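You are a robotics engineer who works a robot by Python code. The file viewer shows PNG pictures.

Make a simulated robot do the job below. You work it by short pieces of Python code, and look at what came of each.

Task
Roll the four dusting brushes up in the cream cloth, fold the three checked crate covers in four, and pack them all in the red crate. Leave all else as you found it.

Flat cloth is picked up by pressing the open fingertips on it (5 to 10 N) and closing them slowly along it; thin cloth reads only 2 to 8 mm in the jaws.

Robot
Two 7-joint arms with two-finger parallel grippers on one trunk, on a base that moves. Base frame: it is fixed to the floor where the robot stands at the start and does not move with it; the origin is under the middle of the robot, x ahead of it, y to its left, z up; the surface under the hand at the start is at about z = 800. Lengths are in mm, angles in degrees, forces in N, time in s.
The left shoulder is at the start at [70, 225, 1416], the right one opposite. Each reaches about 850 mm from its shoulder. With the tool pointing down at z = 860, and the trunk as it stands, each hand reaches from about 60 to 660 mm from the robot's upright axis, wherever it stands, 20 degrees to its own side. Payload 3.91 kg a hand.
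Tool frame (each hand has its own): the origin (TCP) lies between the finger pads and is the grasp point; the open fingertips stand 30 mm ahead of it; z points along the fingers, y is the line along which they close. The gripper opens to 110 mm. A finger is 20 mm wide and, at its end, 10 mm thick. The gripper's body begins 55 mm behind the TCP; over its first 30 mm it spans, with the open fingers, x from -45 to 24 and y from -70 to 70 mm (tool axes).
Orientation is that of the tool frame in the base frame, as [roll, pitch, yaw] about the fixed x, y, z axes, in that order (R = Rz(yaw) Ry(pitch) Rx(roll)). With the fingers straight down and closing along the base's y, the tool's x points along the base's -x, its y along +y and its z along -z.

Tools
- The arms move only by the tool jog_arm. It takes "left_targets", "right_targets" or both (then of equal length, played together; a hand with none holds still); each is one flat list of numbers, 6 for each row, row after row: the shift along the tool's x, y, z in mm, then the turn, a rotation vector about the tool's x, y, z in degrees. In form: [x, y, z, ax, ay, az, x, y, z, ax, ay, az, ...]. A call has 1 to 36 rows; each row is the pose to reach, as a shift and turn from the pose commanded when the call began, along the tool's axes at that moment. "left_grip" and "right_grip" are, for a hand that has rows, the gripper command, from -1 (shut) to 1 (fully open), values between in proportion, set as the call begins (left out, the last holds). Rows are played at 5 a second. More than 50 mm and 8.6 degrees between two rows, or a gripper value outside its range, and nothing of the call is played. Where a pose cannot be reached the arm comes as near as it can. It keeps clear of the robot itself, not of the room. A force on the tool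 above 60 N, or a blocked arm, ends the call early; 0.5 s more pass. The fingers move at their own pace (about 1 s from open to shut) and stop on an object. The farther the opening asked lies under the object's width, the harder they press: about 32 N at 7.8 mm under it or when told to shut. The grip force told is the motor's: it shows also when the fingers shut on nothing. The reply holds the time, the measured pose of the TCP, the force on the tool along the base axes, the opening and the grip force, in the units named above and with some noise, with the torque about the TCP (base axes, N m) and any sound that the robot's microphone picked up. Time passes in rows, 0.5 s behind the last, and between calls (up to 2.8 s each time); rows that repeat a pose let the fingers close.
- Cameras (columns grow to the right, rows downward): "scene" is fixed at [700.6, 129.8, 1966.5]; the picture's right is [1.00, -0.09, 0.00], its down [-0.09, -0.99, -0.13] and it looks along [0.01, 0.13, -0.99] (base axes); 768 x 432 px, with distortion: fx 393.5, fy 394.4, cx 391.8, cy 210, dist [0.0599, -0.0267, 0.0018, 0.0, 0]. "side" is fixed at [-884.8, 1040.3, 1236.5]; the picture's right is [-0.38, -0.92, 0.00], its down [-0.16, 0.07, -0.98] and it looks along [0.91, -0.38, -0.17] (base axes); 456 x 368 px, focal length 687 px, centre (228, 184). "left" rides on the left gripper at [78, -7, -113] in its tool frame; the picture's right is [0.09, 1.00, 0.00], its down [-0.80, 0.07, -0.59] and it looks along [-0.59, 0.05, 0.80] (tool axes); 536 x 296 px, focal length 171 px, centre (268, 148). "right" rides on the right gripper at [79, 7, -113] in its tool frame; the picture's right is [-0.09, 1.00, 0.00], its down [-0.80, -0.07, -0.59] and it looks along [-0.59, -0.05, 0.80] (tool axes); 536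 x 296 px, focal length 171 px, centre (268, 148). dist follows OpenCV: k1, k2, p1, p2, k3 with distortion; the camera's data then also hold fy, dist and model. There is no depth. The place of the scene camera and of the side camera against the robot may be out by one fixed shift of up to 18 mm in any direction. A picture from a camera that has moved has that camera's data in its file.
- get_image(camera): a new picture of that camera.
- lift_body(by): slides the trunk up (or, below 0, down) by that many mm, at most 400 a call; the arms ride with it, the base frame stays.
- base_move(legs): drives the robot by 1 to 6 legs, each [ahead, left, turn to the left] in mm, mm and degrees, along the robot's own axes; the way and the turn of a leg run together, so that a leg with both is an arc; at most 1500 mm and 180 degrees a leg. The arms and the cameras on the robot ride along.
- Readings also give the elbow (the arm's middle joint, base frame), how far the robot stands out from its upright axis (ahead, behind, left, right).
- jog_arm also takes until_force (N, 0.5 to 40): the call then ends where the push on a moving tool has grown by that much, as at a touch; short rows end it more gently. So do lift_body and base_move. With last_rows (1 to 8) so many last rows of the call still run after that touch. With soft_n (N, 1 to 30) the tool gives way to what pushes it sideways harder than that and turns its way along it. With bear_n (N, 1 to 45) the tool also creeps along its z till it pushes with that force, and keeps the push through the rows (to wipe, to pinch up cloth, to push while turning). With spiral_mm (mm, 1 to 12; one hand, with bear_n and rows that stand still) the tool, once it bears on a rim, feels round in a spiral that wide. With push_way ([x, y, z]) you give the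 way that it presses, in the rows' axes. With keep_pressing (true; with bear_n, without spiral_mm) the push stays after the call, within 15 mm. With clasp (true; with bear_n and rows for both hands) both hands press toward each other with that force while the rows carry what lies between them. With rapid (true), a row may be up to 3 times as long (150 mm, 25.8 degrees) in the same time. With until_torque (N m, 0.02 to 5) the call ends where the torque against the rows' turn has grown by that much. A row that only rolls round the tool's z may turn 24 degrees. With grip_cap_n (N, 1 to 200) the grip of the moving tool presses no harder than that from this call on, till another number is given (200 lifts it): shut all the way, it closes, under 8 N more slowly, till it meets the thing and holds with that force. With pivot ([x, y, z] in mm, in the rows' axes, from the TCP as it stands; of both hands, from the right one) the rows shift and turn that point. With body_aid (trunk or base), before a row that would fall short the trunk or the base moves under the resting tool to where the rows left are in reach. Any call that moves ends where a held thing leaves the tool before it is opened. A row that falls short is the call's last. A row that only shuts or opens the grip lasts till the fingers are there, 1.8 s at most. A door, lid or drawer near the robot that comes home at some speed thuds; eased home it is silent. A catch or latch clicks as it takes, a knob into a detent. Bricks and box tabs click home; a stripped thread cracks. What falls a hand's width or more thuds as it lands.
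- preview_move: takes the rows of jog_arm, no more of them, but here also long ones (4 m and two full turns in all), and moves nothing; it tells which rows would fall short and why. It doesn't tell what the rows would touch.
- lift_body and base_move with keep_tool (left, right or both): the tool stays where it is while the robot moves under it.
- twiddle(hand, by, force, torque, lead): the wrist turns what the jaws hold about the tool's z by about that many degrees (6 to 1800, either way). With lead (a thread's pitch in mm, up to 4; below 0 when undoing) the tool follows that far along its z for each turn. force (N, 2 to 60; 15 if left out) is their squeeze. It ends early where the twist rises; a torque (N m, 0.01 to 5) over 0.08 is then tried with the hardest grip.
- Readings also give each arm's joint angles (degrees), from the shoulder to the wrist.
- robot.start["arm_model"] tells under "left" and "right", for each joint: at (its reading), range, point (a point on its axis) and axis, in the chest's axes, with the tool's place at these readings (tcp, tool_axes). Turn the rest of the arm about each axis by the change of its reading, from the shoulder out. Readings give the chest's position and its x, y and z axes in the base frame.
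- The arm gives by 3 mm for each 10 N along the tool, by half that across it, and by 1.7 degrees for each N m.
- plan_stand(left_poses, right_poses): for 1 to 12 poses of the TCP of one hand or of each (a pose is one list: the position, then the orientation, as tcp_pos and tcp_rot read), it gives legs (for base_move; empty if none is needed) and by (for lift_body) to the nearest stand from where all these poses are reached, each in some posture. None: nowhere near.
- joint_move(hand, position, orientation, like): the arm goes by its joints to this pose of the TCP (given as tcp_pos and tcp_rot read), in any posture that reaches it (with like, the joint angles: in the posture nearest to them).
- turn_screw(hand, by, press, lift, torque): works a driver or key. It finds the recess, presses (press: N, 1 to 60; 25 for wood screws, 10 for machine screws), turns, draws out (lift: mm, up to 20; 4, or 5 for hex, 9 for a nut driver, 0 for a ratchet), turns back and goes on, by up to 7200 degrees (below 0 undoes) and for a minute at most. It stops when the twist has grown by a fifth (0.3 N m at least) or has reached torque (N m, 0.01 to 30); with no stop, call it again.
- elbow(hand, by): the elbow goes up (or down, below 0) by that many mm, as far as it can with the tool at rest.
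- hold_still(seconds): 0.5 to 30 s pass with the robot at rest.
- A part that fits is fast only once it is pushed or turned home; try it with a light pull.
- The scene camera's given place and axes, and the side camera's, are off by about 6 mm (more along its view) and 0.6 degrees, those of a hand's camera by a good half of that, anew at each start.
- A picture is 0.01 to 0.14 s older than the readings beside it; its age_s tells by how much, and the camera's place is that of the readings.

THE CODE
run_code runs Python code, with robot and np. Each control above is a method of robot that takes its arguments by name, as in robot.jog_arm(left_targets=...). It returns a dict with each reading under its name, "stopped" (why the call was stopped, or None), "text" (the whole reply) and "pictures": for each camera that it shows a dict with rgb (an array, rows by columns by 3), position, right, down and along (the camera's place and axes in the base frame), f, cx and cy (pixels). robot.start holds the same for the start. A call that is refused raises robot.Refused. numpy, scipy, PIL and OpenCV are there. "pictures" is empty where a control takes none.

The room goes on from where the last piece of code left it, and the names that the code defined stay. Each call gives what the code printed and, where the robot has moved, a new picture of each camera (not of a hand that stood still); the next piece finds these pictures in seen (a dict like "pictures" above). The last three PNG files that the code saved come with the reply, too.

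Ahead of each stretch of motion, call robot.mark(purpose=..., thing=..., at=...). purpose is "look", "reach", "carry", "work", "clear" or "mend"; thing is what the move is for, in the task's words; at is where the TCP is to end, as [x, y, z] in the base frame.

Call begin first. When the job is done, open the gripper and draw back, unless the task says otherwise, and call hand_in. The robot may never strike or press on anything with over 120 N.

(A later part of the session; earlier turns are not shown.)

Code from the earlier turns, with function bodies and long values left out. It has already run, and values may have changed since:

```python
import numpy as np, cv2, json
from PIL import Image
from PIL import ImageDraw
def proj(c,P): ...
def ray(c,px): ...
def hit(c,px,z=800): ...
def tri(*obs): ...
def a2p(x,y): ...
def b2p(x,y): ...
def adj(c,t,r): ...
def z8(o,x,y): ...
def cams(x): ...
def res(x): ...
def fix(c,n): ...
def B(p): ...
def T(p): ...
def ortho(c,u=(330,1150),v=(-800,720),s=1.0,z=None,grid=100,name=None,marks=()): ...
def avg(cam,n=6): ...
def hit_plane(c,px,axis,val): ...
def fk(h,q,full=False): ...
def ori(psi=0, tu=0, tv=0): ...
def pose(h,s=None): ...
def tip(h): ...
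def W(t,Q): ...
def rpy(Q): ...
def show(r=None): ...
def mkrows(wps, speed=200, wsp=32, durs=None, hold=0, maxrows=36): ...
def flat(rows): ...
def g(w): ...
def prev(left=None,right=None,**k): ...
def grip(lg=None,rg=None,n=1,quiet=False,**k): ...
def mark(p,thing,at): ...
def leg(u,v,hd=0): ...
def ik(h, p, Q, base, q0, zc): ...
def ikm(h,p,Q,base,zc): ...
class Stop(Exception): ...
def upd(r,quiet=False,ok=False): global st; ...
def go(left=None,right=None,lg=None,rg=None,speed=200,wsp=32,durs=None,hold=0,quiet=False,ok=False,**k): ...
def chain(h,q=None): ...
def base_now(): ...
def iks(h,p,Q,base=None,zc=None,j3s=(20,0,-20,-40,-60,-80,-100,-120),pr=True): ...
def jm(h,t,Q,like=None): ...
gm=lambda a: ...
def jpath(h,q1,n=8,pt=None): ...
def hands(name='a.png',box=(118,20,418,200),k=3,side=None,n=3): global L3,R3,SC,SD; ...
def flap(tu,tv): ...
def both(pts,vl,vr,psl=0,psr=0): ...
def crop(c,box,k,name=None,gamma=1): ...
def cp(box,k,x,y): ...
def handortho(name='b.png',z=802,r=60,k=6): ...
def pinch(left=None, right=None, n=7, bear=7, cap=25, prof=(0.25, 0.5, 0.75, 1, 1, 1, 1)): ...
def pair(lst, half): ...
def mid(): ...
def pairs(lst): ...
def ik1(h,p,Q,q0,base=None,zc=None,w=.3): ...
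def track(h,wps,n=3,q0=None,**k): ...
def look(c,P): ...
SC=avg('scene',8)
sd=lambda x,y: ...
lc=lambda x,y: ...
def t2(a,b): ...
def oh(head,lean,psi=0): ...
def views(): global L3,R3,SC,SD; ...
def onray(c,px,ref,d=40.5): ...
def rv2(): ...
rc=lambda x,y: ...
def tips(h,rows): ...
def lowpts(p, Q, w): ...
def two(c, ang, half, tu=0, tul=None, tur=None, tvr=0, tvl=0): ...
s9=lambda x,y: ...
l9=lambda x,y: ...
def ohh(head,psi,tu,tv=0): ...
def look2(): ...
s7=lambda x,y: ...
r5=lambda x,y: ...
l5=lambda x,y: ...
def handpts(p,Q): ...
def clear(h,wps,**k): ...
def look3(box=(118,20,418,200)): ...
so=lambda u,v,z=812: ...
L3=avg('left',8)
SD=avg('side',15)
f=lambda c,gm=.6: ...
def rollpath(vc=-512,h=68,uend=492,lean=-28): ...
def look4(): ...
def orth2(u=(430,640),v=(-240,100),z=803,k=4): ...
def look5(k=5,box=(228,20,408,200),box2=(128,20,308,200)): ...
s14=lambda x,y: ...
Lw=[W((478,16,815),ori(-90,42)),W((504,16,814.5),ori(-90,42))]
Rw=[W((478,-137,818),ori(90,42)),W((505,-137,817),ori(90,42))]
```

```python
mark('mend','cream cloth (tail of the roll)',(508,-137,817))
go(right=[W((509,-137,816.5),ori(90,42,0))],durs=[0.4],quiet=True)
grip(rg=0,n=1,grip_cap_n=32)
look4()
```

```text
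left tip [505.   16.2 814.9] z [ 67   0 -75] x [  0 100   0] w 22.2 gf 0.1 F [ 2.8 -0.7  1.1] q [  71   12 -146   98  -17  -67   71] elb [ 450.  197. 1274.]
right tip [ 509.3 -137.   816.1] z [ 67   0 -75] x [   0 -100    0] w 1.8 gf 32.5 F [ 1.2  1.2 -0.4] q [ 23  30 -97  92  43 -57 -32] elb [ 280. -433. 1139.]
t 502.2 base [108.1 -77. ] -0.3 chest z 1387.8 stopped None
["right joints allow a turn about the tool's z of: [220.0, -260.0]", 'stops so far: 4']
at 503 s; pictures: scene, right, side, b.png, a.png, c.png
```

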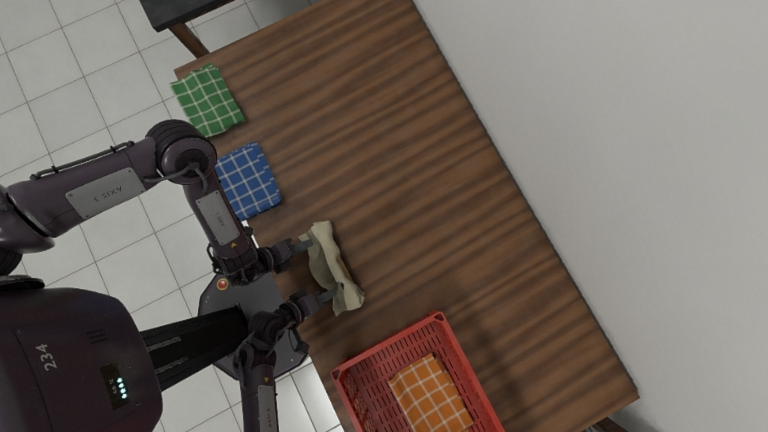

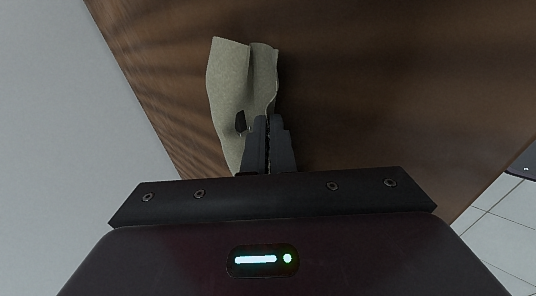

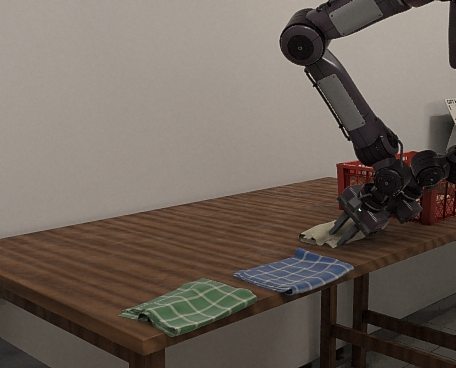

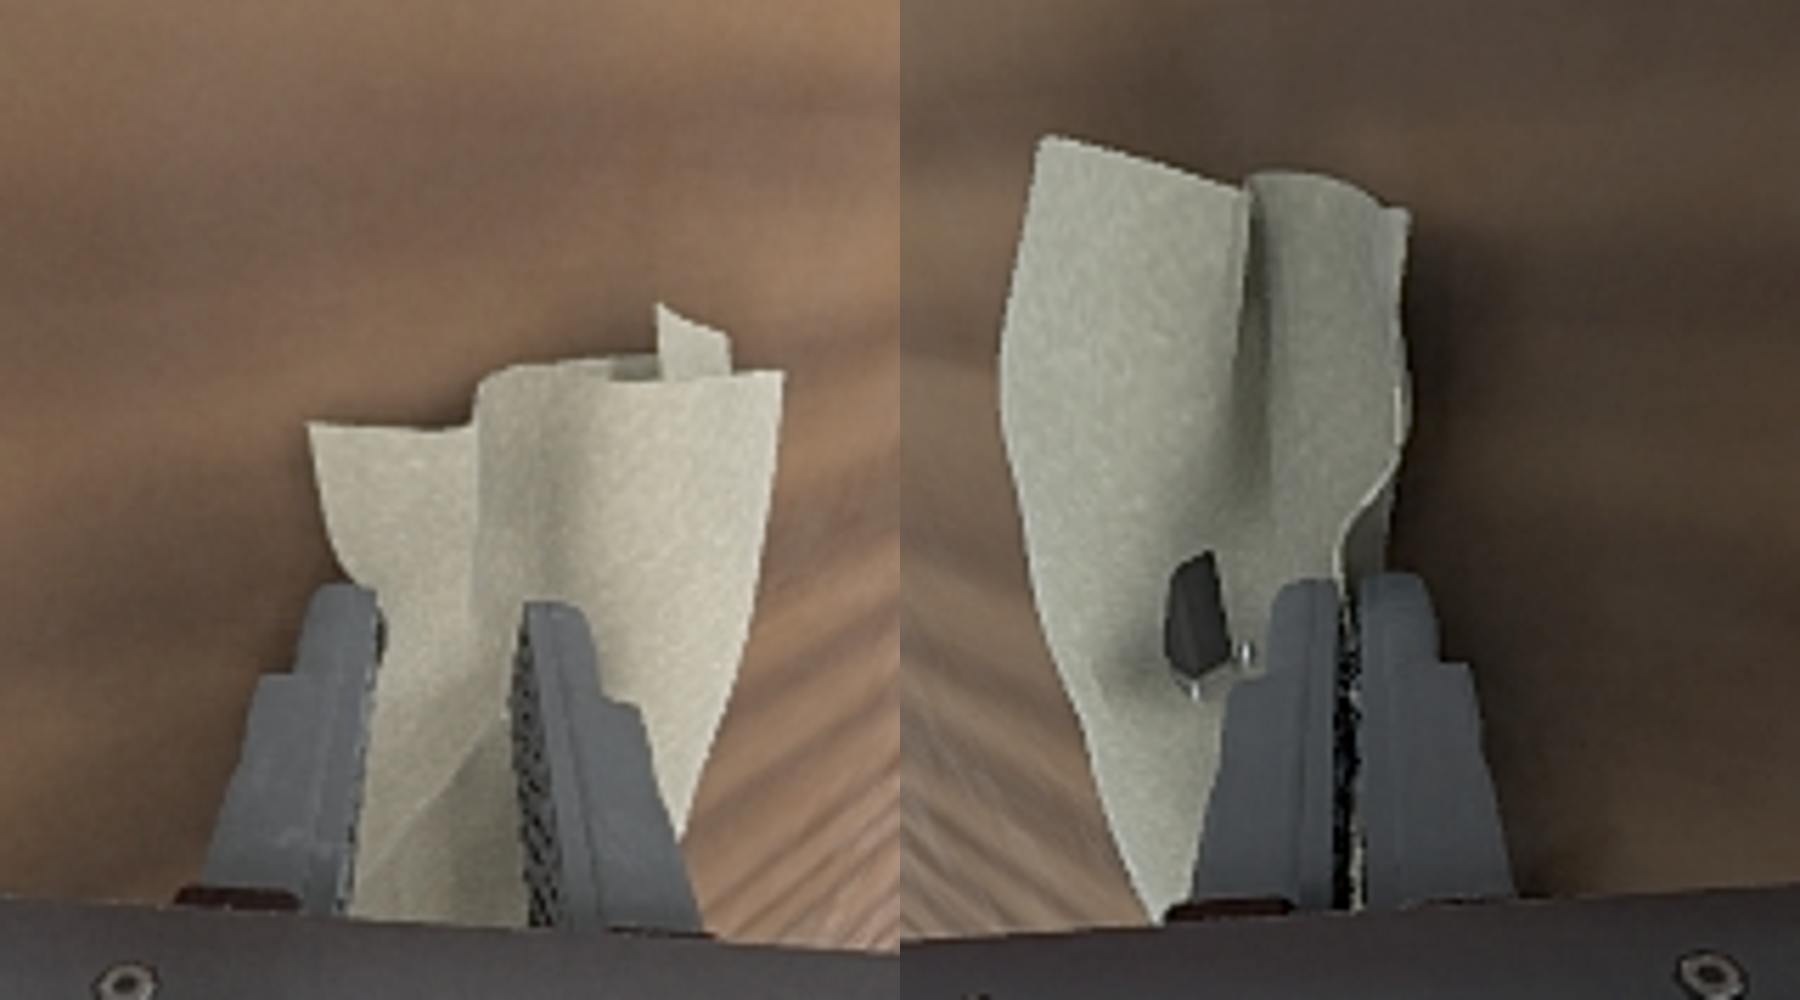

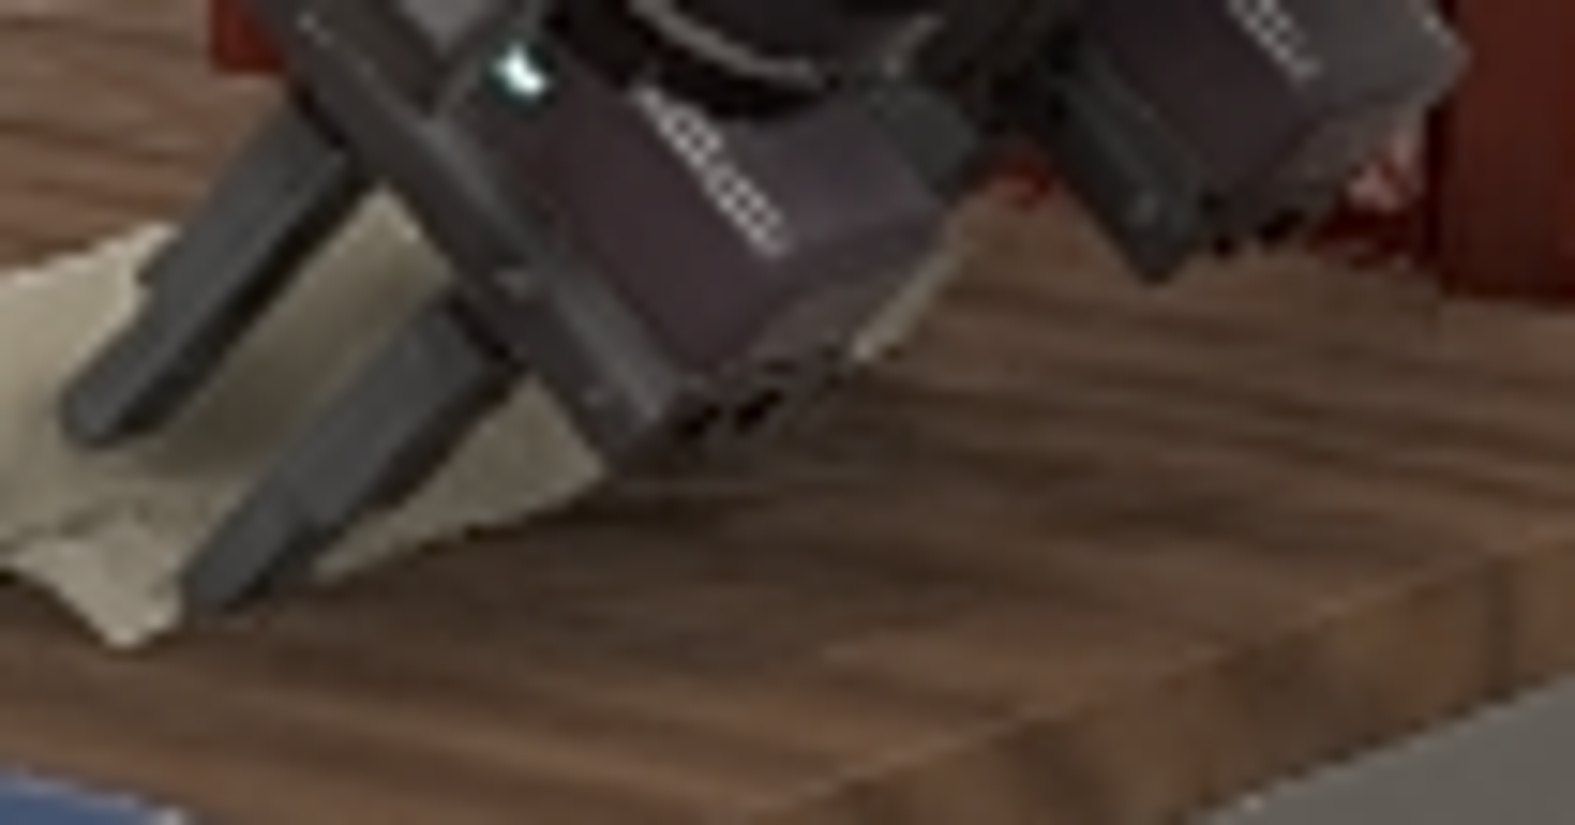

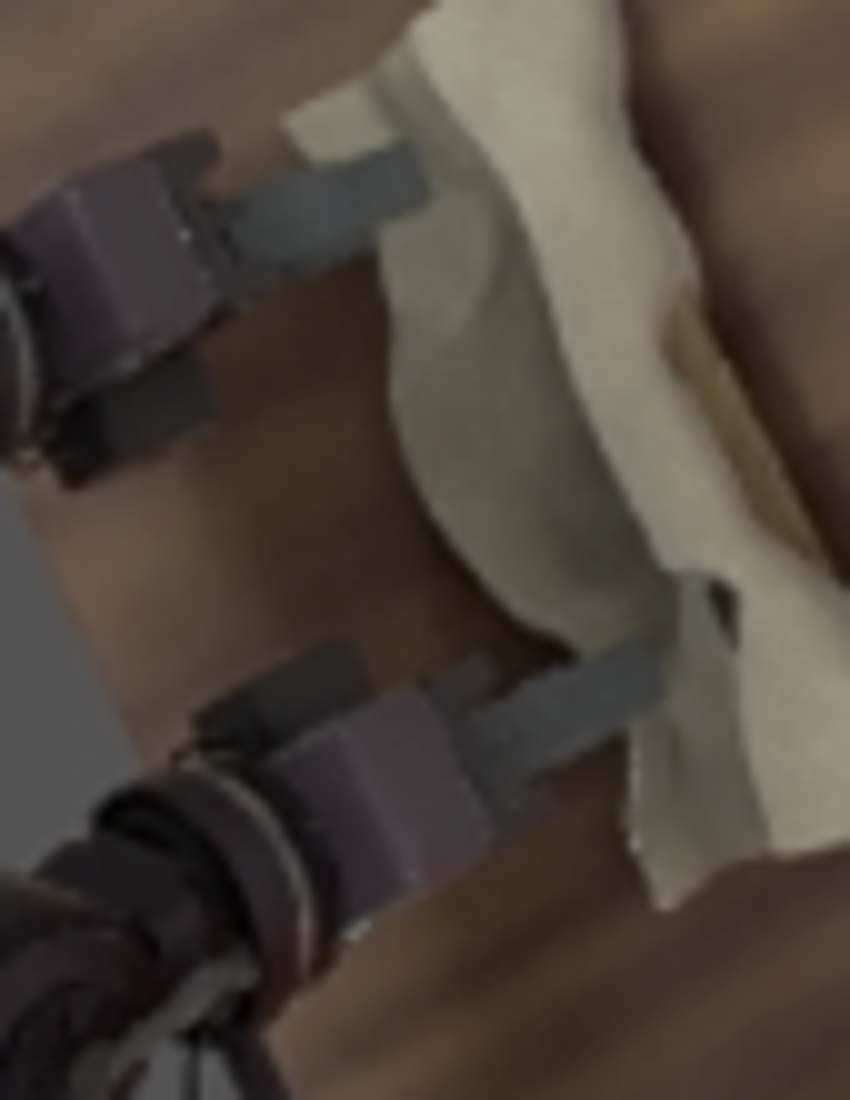

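```python
mark('mend','cream cloth (tail of the roll)',(516,-137,858))
go(left=[W((495,14,816),ori(-90,42,0)),W((490,10,816),ori(-90,42,0))],right=[W((508,-137,838),ori(90,42,0)),W((516,-137,858),ori(90,42,0))],durs=[0.4,0.6])
look4()
```

```text
left tip [488.8   9.6 815.5] z [ 67   0 -75] x [  0 100   0] w 22.9 gf 0.2 F [ 3.1 -0.8 -2.3] q [  69   12 -145   99  -18  -69   71] elb [ 447.  198. 1266.]
right tip [ 516.3 -137.2  858.2] z [ 67   0 -74] x [  -1 -100    0] w 1.8 gf 32.0 F [-0.   1.8 -2.6] q [ 26  32 -97 100  47 -62 -37] elb [ 288. -444. 1149.]
t 504.0 base [108.1 -77. ] -0.3 chest z 1387.7 stopped None
["left joints allow a turn about the tool's z of: [250.0, -270.0]", "right joints allow a turn about the tool's z of: [230.0, -280.0]", 'stops so far: 4']
at 504 s; pictures: scene, right, left, side, b.png, a.png, c.png
```

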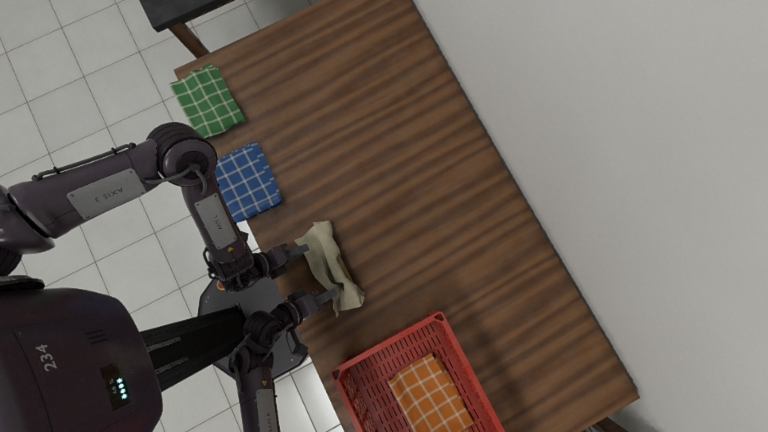

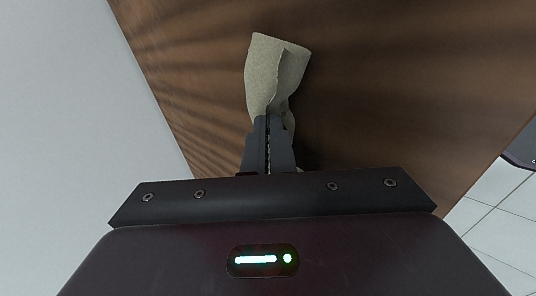

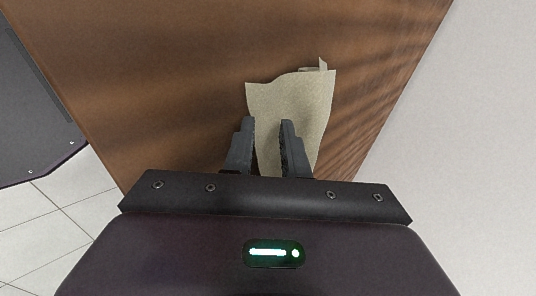

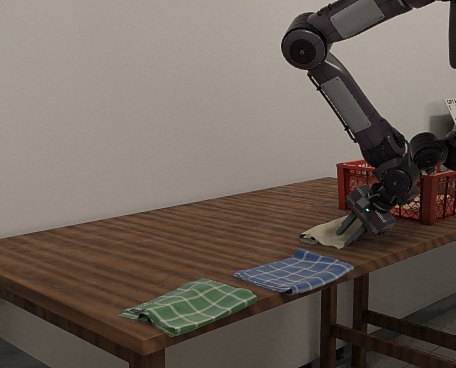

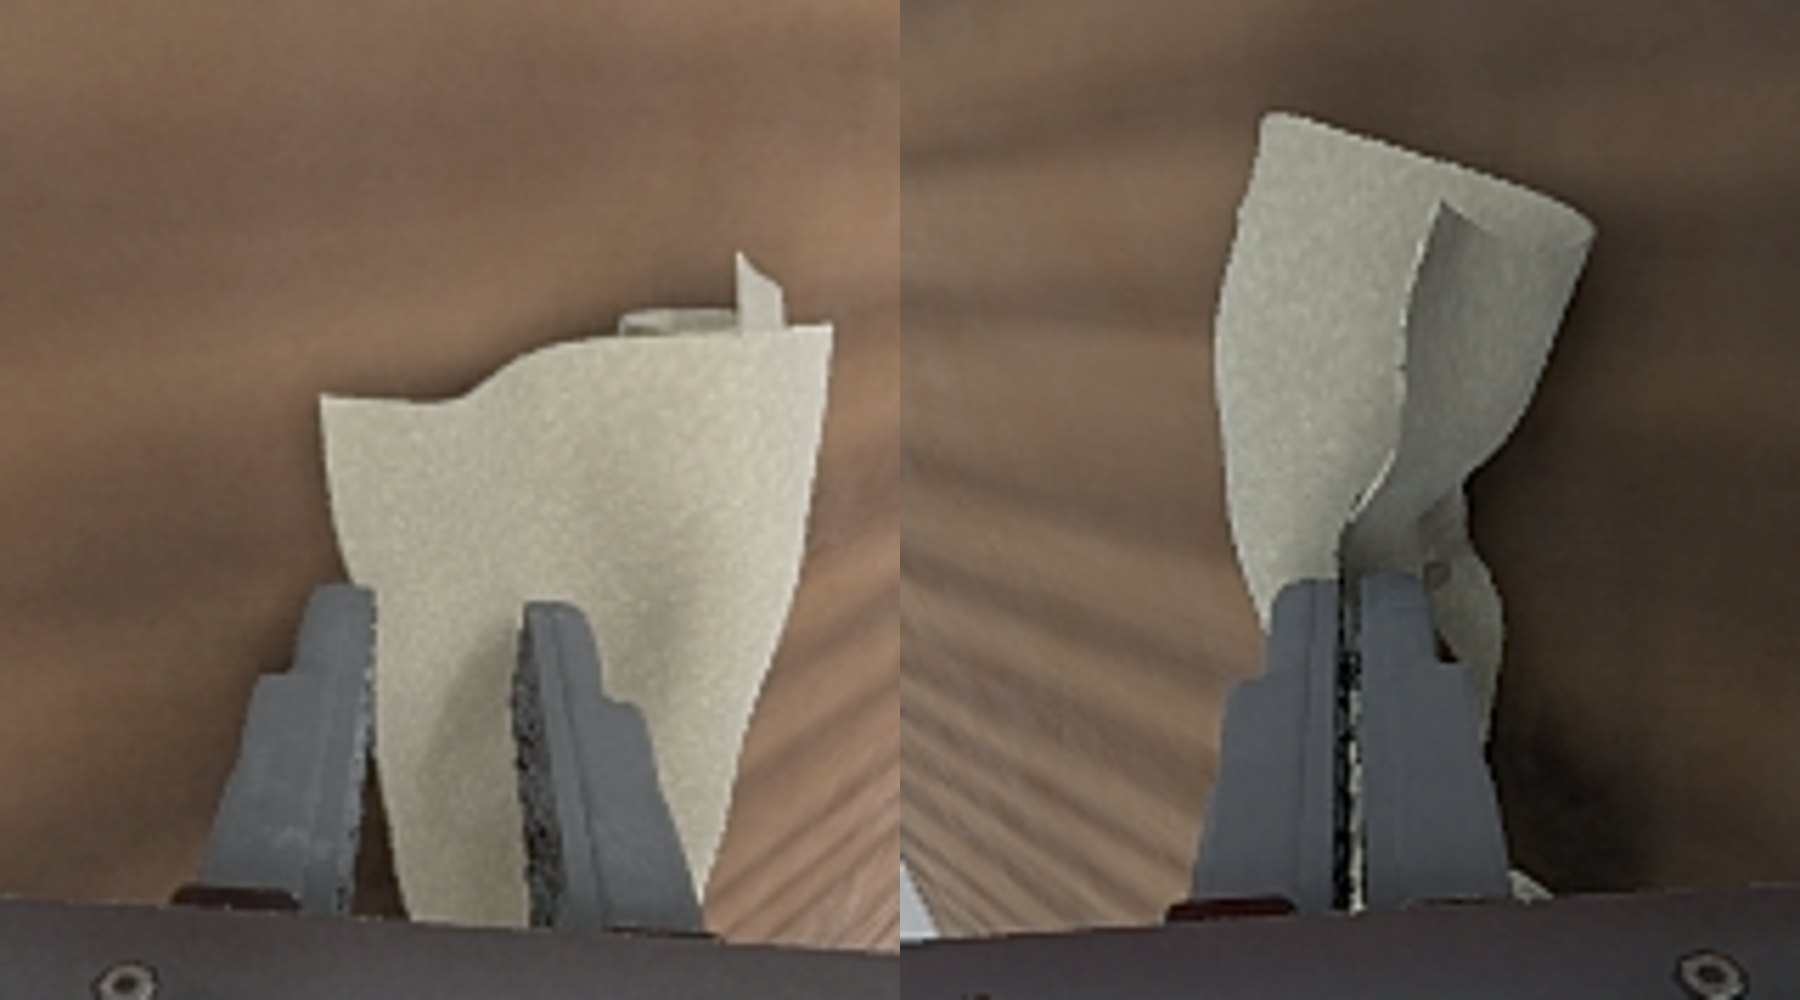

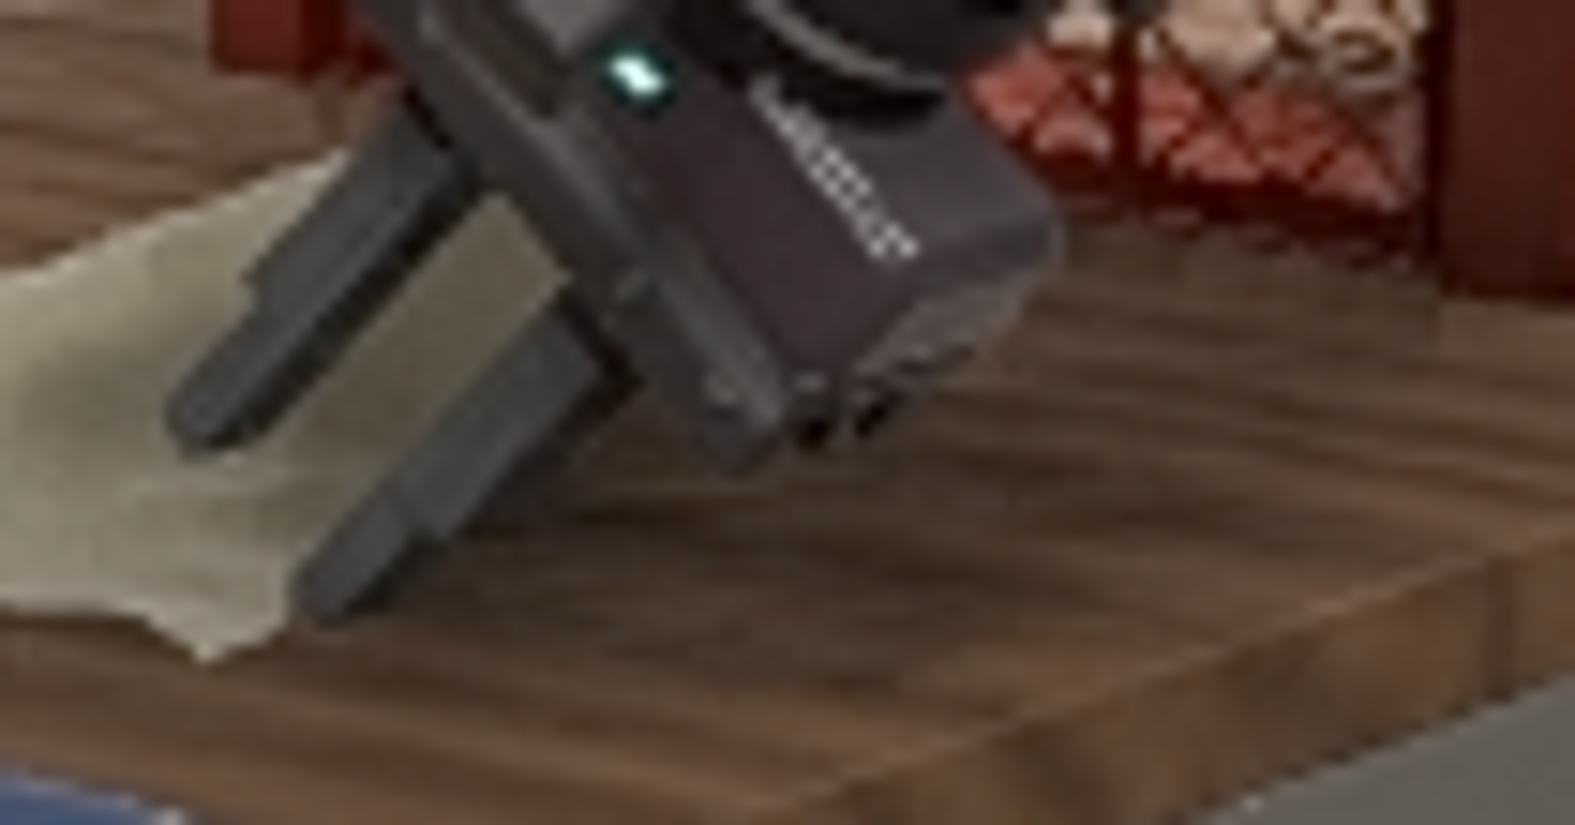

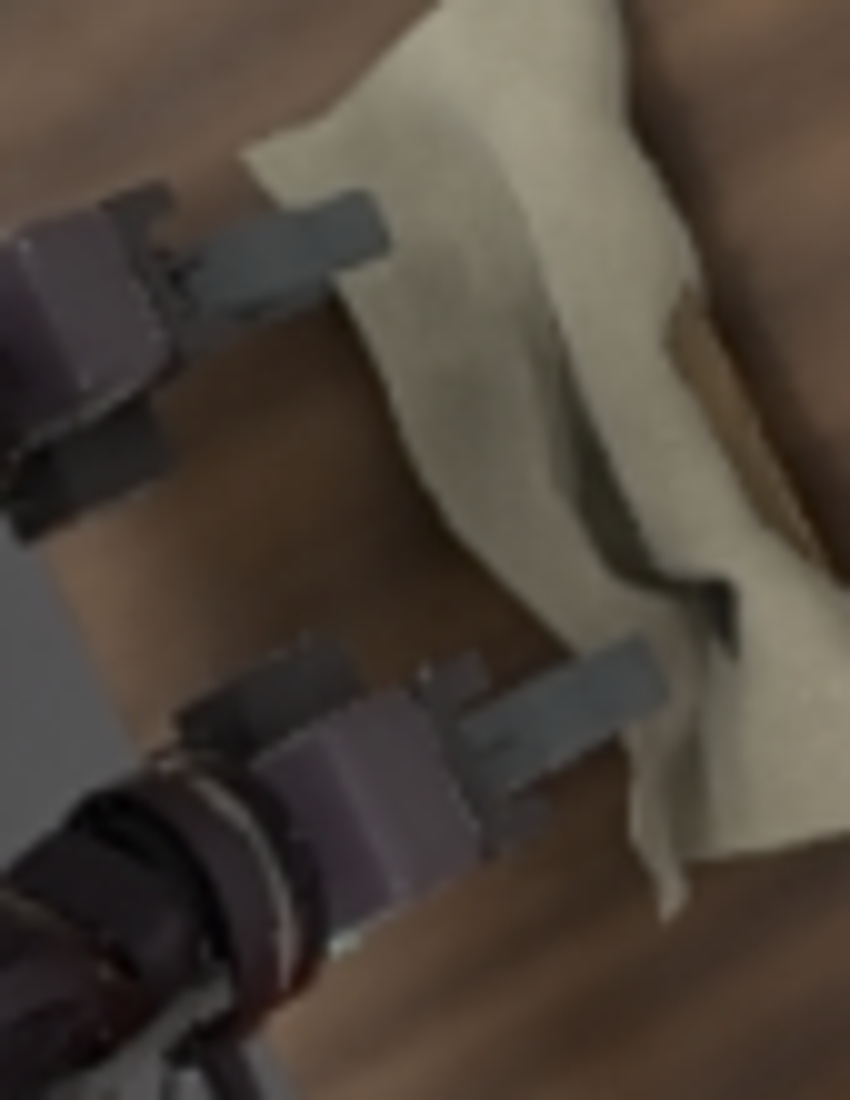

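```python
I=f(L3,.7).crop((218,60,318,190)).resize((1000,1300),Image.BICUBIC);D=ImageDraw.Draw(I)
for e in [(245,155),(290,210),(335,290),(385,385),(420,480),(500,575)]:
    px=(270+e[0]/10-.5,225+e[1]/10-.5)
    out=[]
    for z in (801,810,820,830,840):
        p=hit(SC,px,z);q,_=proj(L3,np.array([p]));q=q[0]
        x,y=(q[0]+.5-218)*10,(q[1]+.5-60)*10
        D.ellipse([x-3,y-3,x+3,y+3],fill=(255,0,0));D.text((x+4,y),str(z),fill=(255,255,0))
        out.append(np.round(T(p)))
    print(e,out[0],out[-1])
I.save('a.png')
```

```text
(245, 155) [471.  47. 801.] [479.  41. 840.]
(290, 210) [476.  27. 801.] [483.  21. 840.]
(335, 290) [478.   0. 801.] [485.  -5. 840.]
(385, 385) [479. -31. 801.] [486. -35. 840.]
(420, 480) [476. -59. 801.] [484. -62. 840.]
(500, 575) [485. -94. 801.] [492. -96. 840.]
at 504 s; pictures: a.png
```

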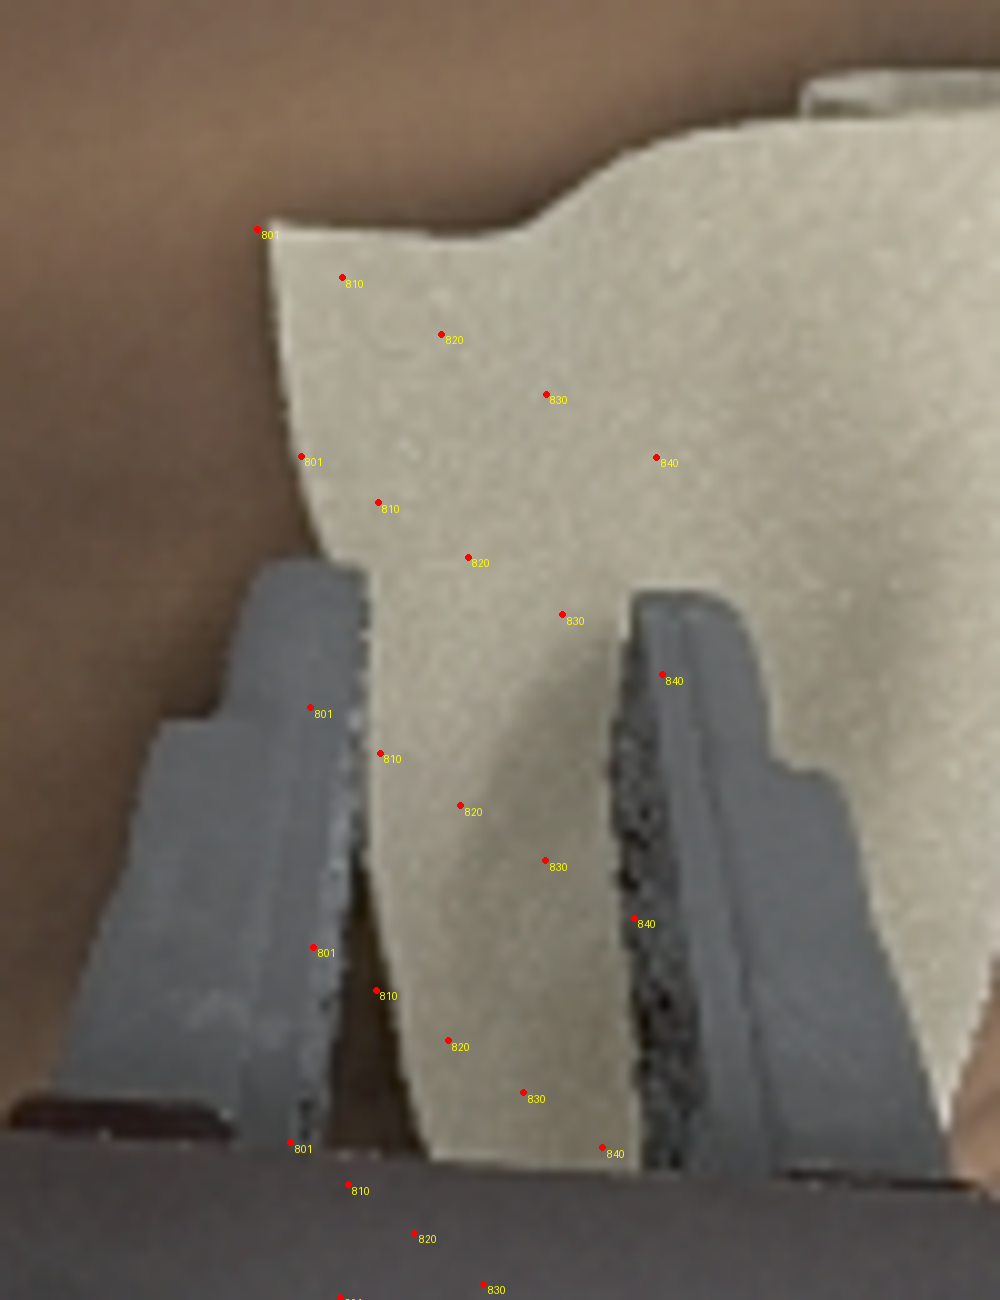

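```python
mark('mend','cream cloth (tail of the roll)',(532,-137,886))
go(left=[W((484,-5,818),ori(-90,42,-6)),W((482,-22,818),ori(-90,42,-12))],right=[W((522,-137,873),ori(90,42,0)),W((532,-137,886),ori(90,42,0))],durs=[0.6,0.6])
look4()
```

```text
left tip [482.4 -22.1 818.1] z [ 66 -20 -72] x [ 14  98 -15] w 22.9 gf 0.1 F [ 4.2 -0.7 -2.3] q [  62   20 -147   99   30  -60   25] elb [ 421.  241. 1241.]
right tip [ 531.5 -136.6  885.8] z [ 67   0 -74] x [   0 -100    0] w 1.8 gf 31.8 F [-0.1  1.2 -2.4] q [ 28  34 -94 104  44 -65 -38] elb [ 294. -451. 1155.]
t 505.7 base [108.2 -77. ] -0.3 chest z 1387.2 stopped None
["left joints allow a turn about the tool's z of: [200.0, -260.0]", "right joints allow a turn about the tool's z of: [220.0, -280.0]", 'stops so far: 4']
at 509 s; pictures: scene, right, left, side, b.png, a.png, c.png
```

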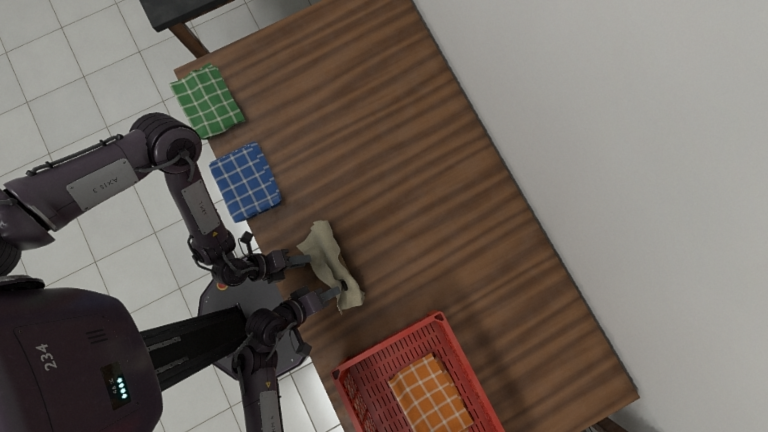

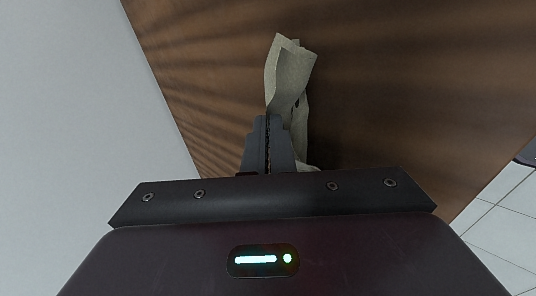

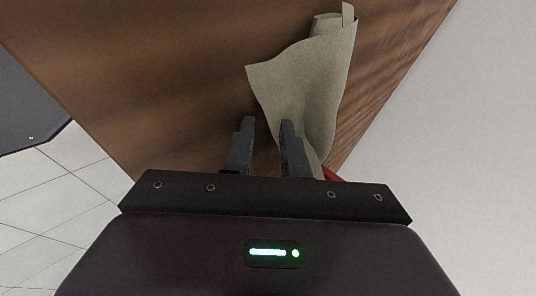

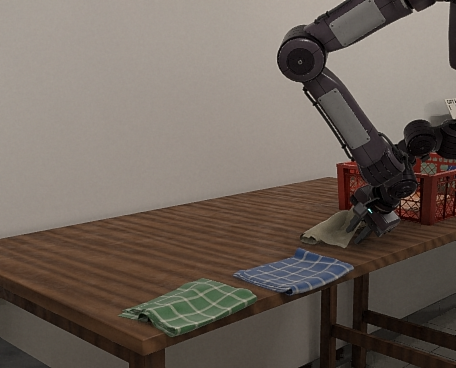

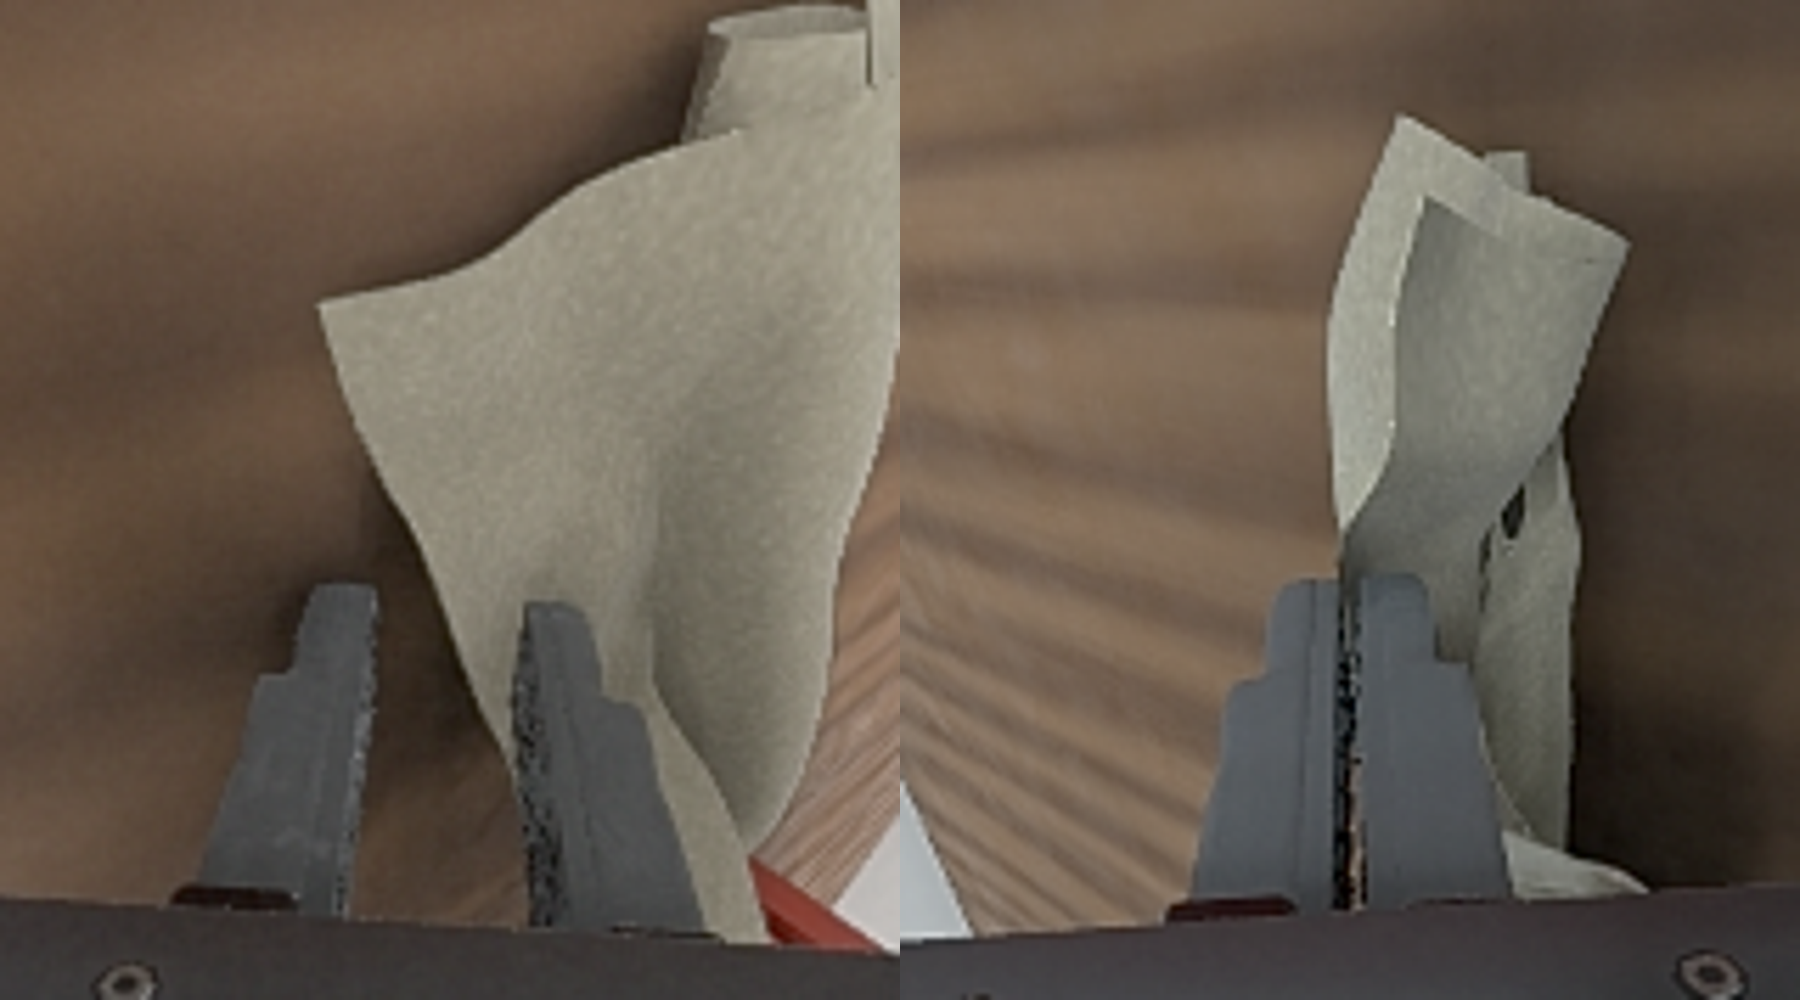

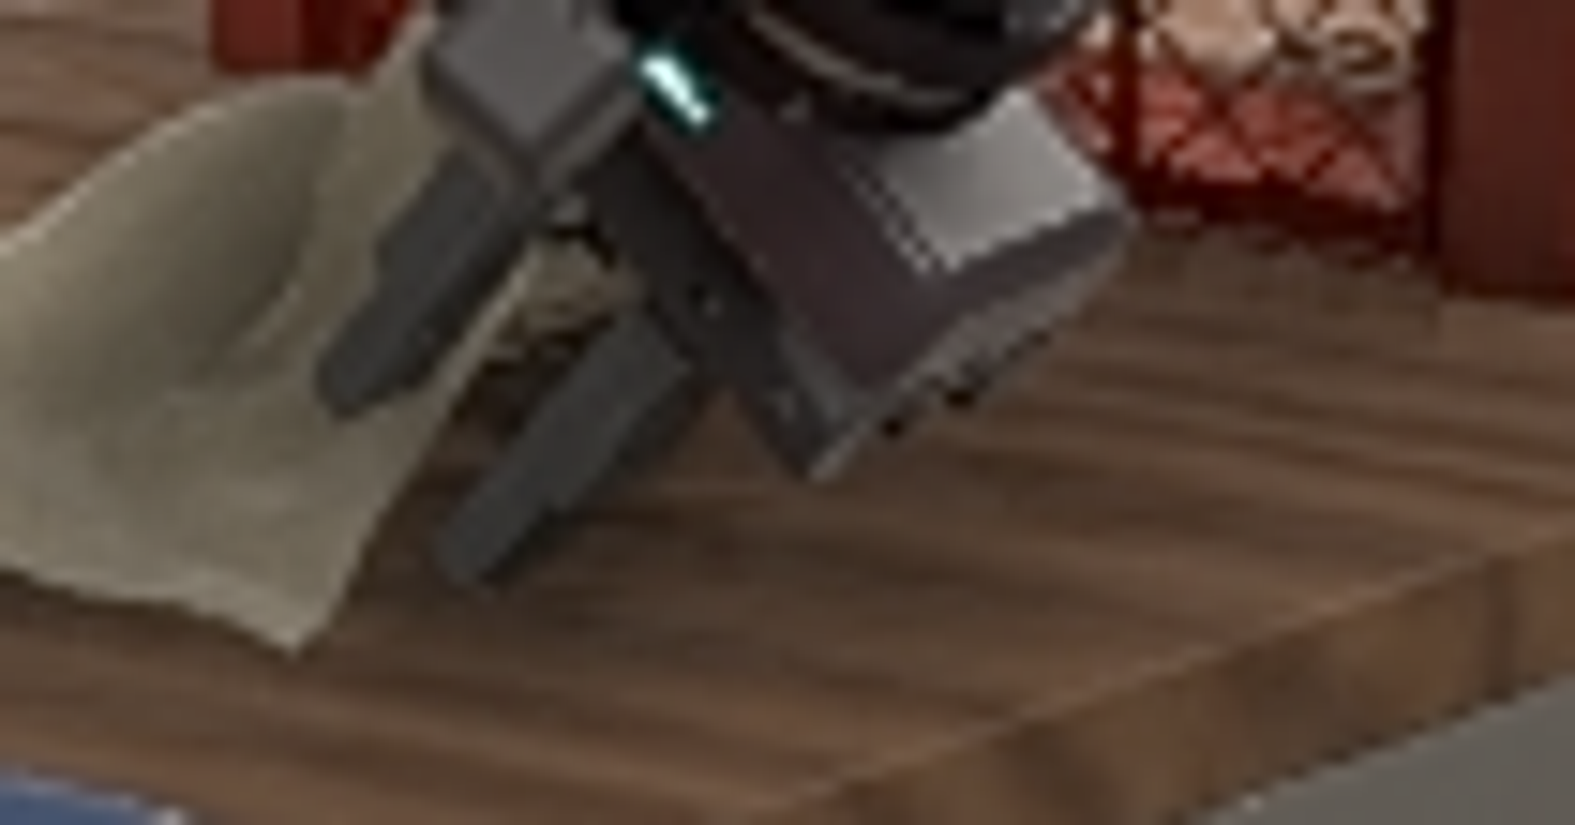

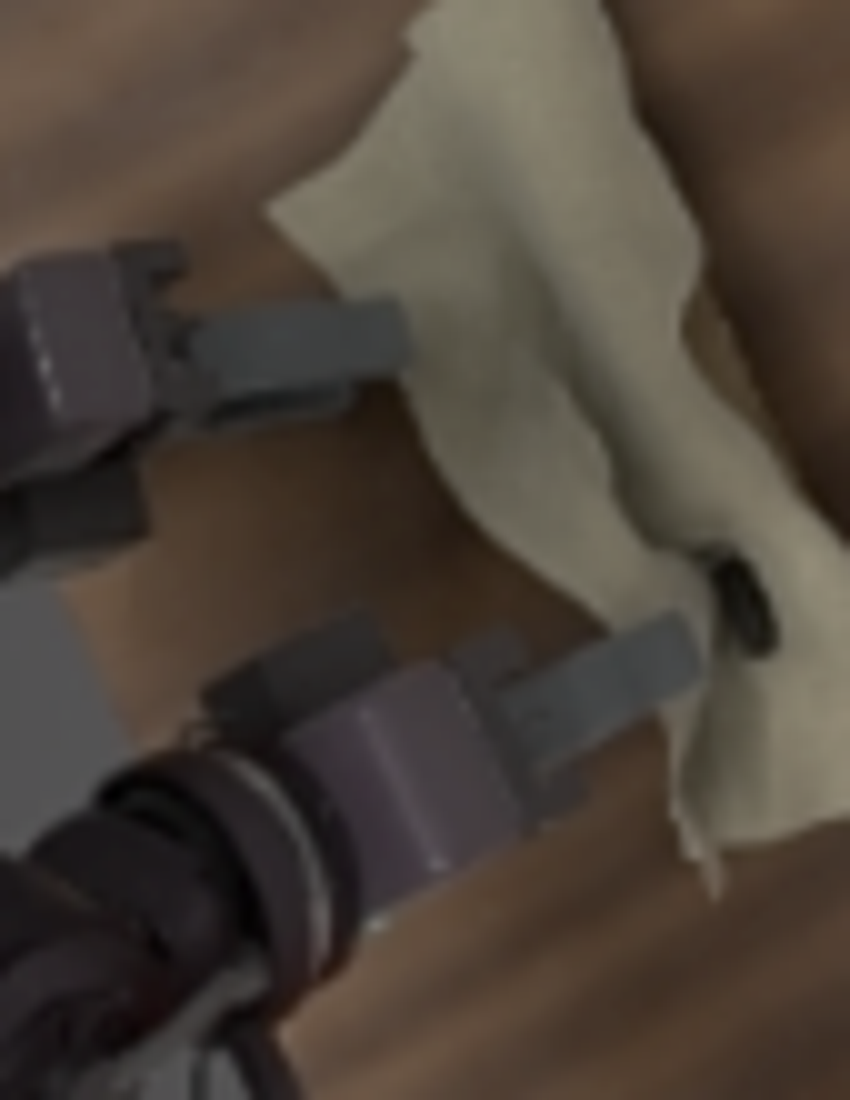

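```python
I=f(L3,.7).crop((218,50,318,180)).resize((1000,1300),Image.BICUBIC);D=ImageDraw.Draw(I)
for e in [(268,208),(335,285),(408,395),(440,475),(510,550)]:
    px=(270+e[0]/10-.5,225+e[1]/10-.5)
    out=[]
    for z in (801,810,820,830,840,850):
        p=hit(SC,px,z);q,_=proj(L3,np.array([p]));q=q[0]
        x,y=(q[0]+.5-218)*10,(q[1]+.5-50)*10
        D.ellipse([x-3,y-3,x+3,y+3],fill=(255,0,0));D.text((x+4,y),str(z),fill=(255,255,0))
        out.append(np.round(T(p)))
    print(e,out[0],out[-1])
I.save('a.png')
```

```text
(268, 208) [471.  31. 801.] [480.  23. 850.]
(335, 285) [478.   2. 801.] [488.  -5. 850.]
(408, 395) [483. -36. 801.] [492. -41. 850.]
(440, 475) [482. -61. 801.] [491. -64. 850.]
(510, 550) [490. -89. 801.] [499. -91. 850.]
at 509 s; pictures: a.png
```

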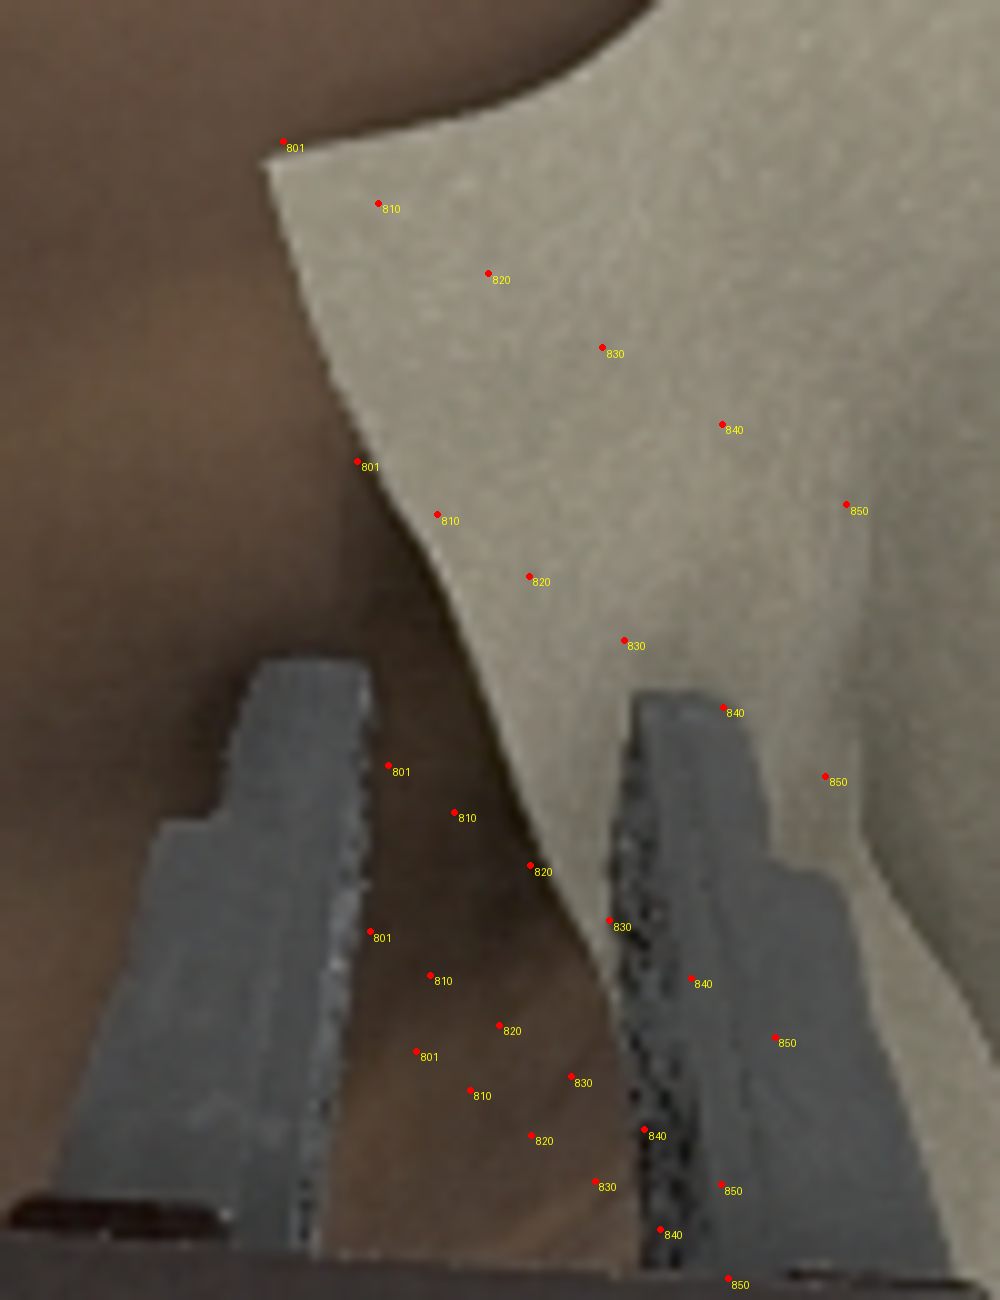

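```python
mark('mend','cream cloth (tail of the roll)',(507,-33,822))
go(left=[W((490,-29,822),ori(-90,42,-14)),W((507,-33,822),ori(-90,42,-14))],lg=32,durs=[0.4,0.6],quiet=True)
grip(lg=0,n=1,grip_cap_n=32)
look4()
```

```text
left tip [506.9 -32.4 822.2] z [ 65 -24 -72] x [ 16  97 -18] w 1.5 gf 31.9 F [ 2.1 -2.1 -2.3] q [  58   26 -137   97   28  -53   17] elb [ 402.  268. 1231.]
right tip [ 531.9 -137.1  886.1] z [ 67   0 -74] x [   0 -100    0] w 1.8 gf 31.5 F [ 0.   1.7 -2.5] q [ 27  34 -94 104  43 -65 -38] elb [ 293. -452. 1156.]
t 511.4 base [108.2 -77. ] -0.3 chest z 1388.3 stopped None
["left joints allow a turn about the tool's z of: [200.0, -260.0]", 'stops so far: 4']
at 515 s; pictures: scene, left, side, b.png, a.png, c.png
```

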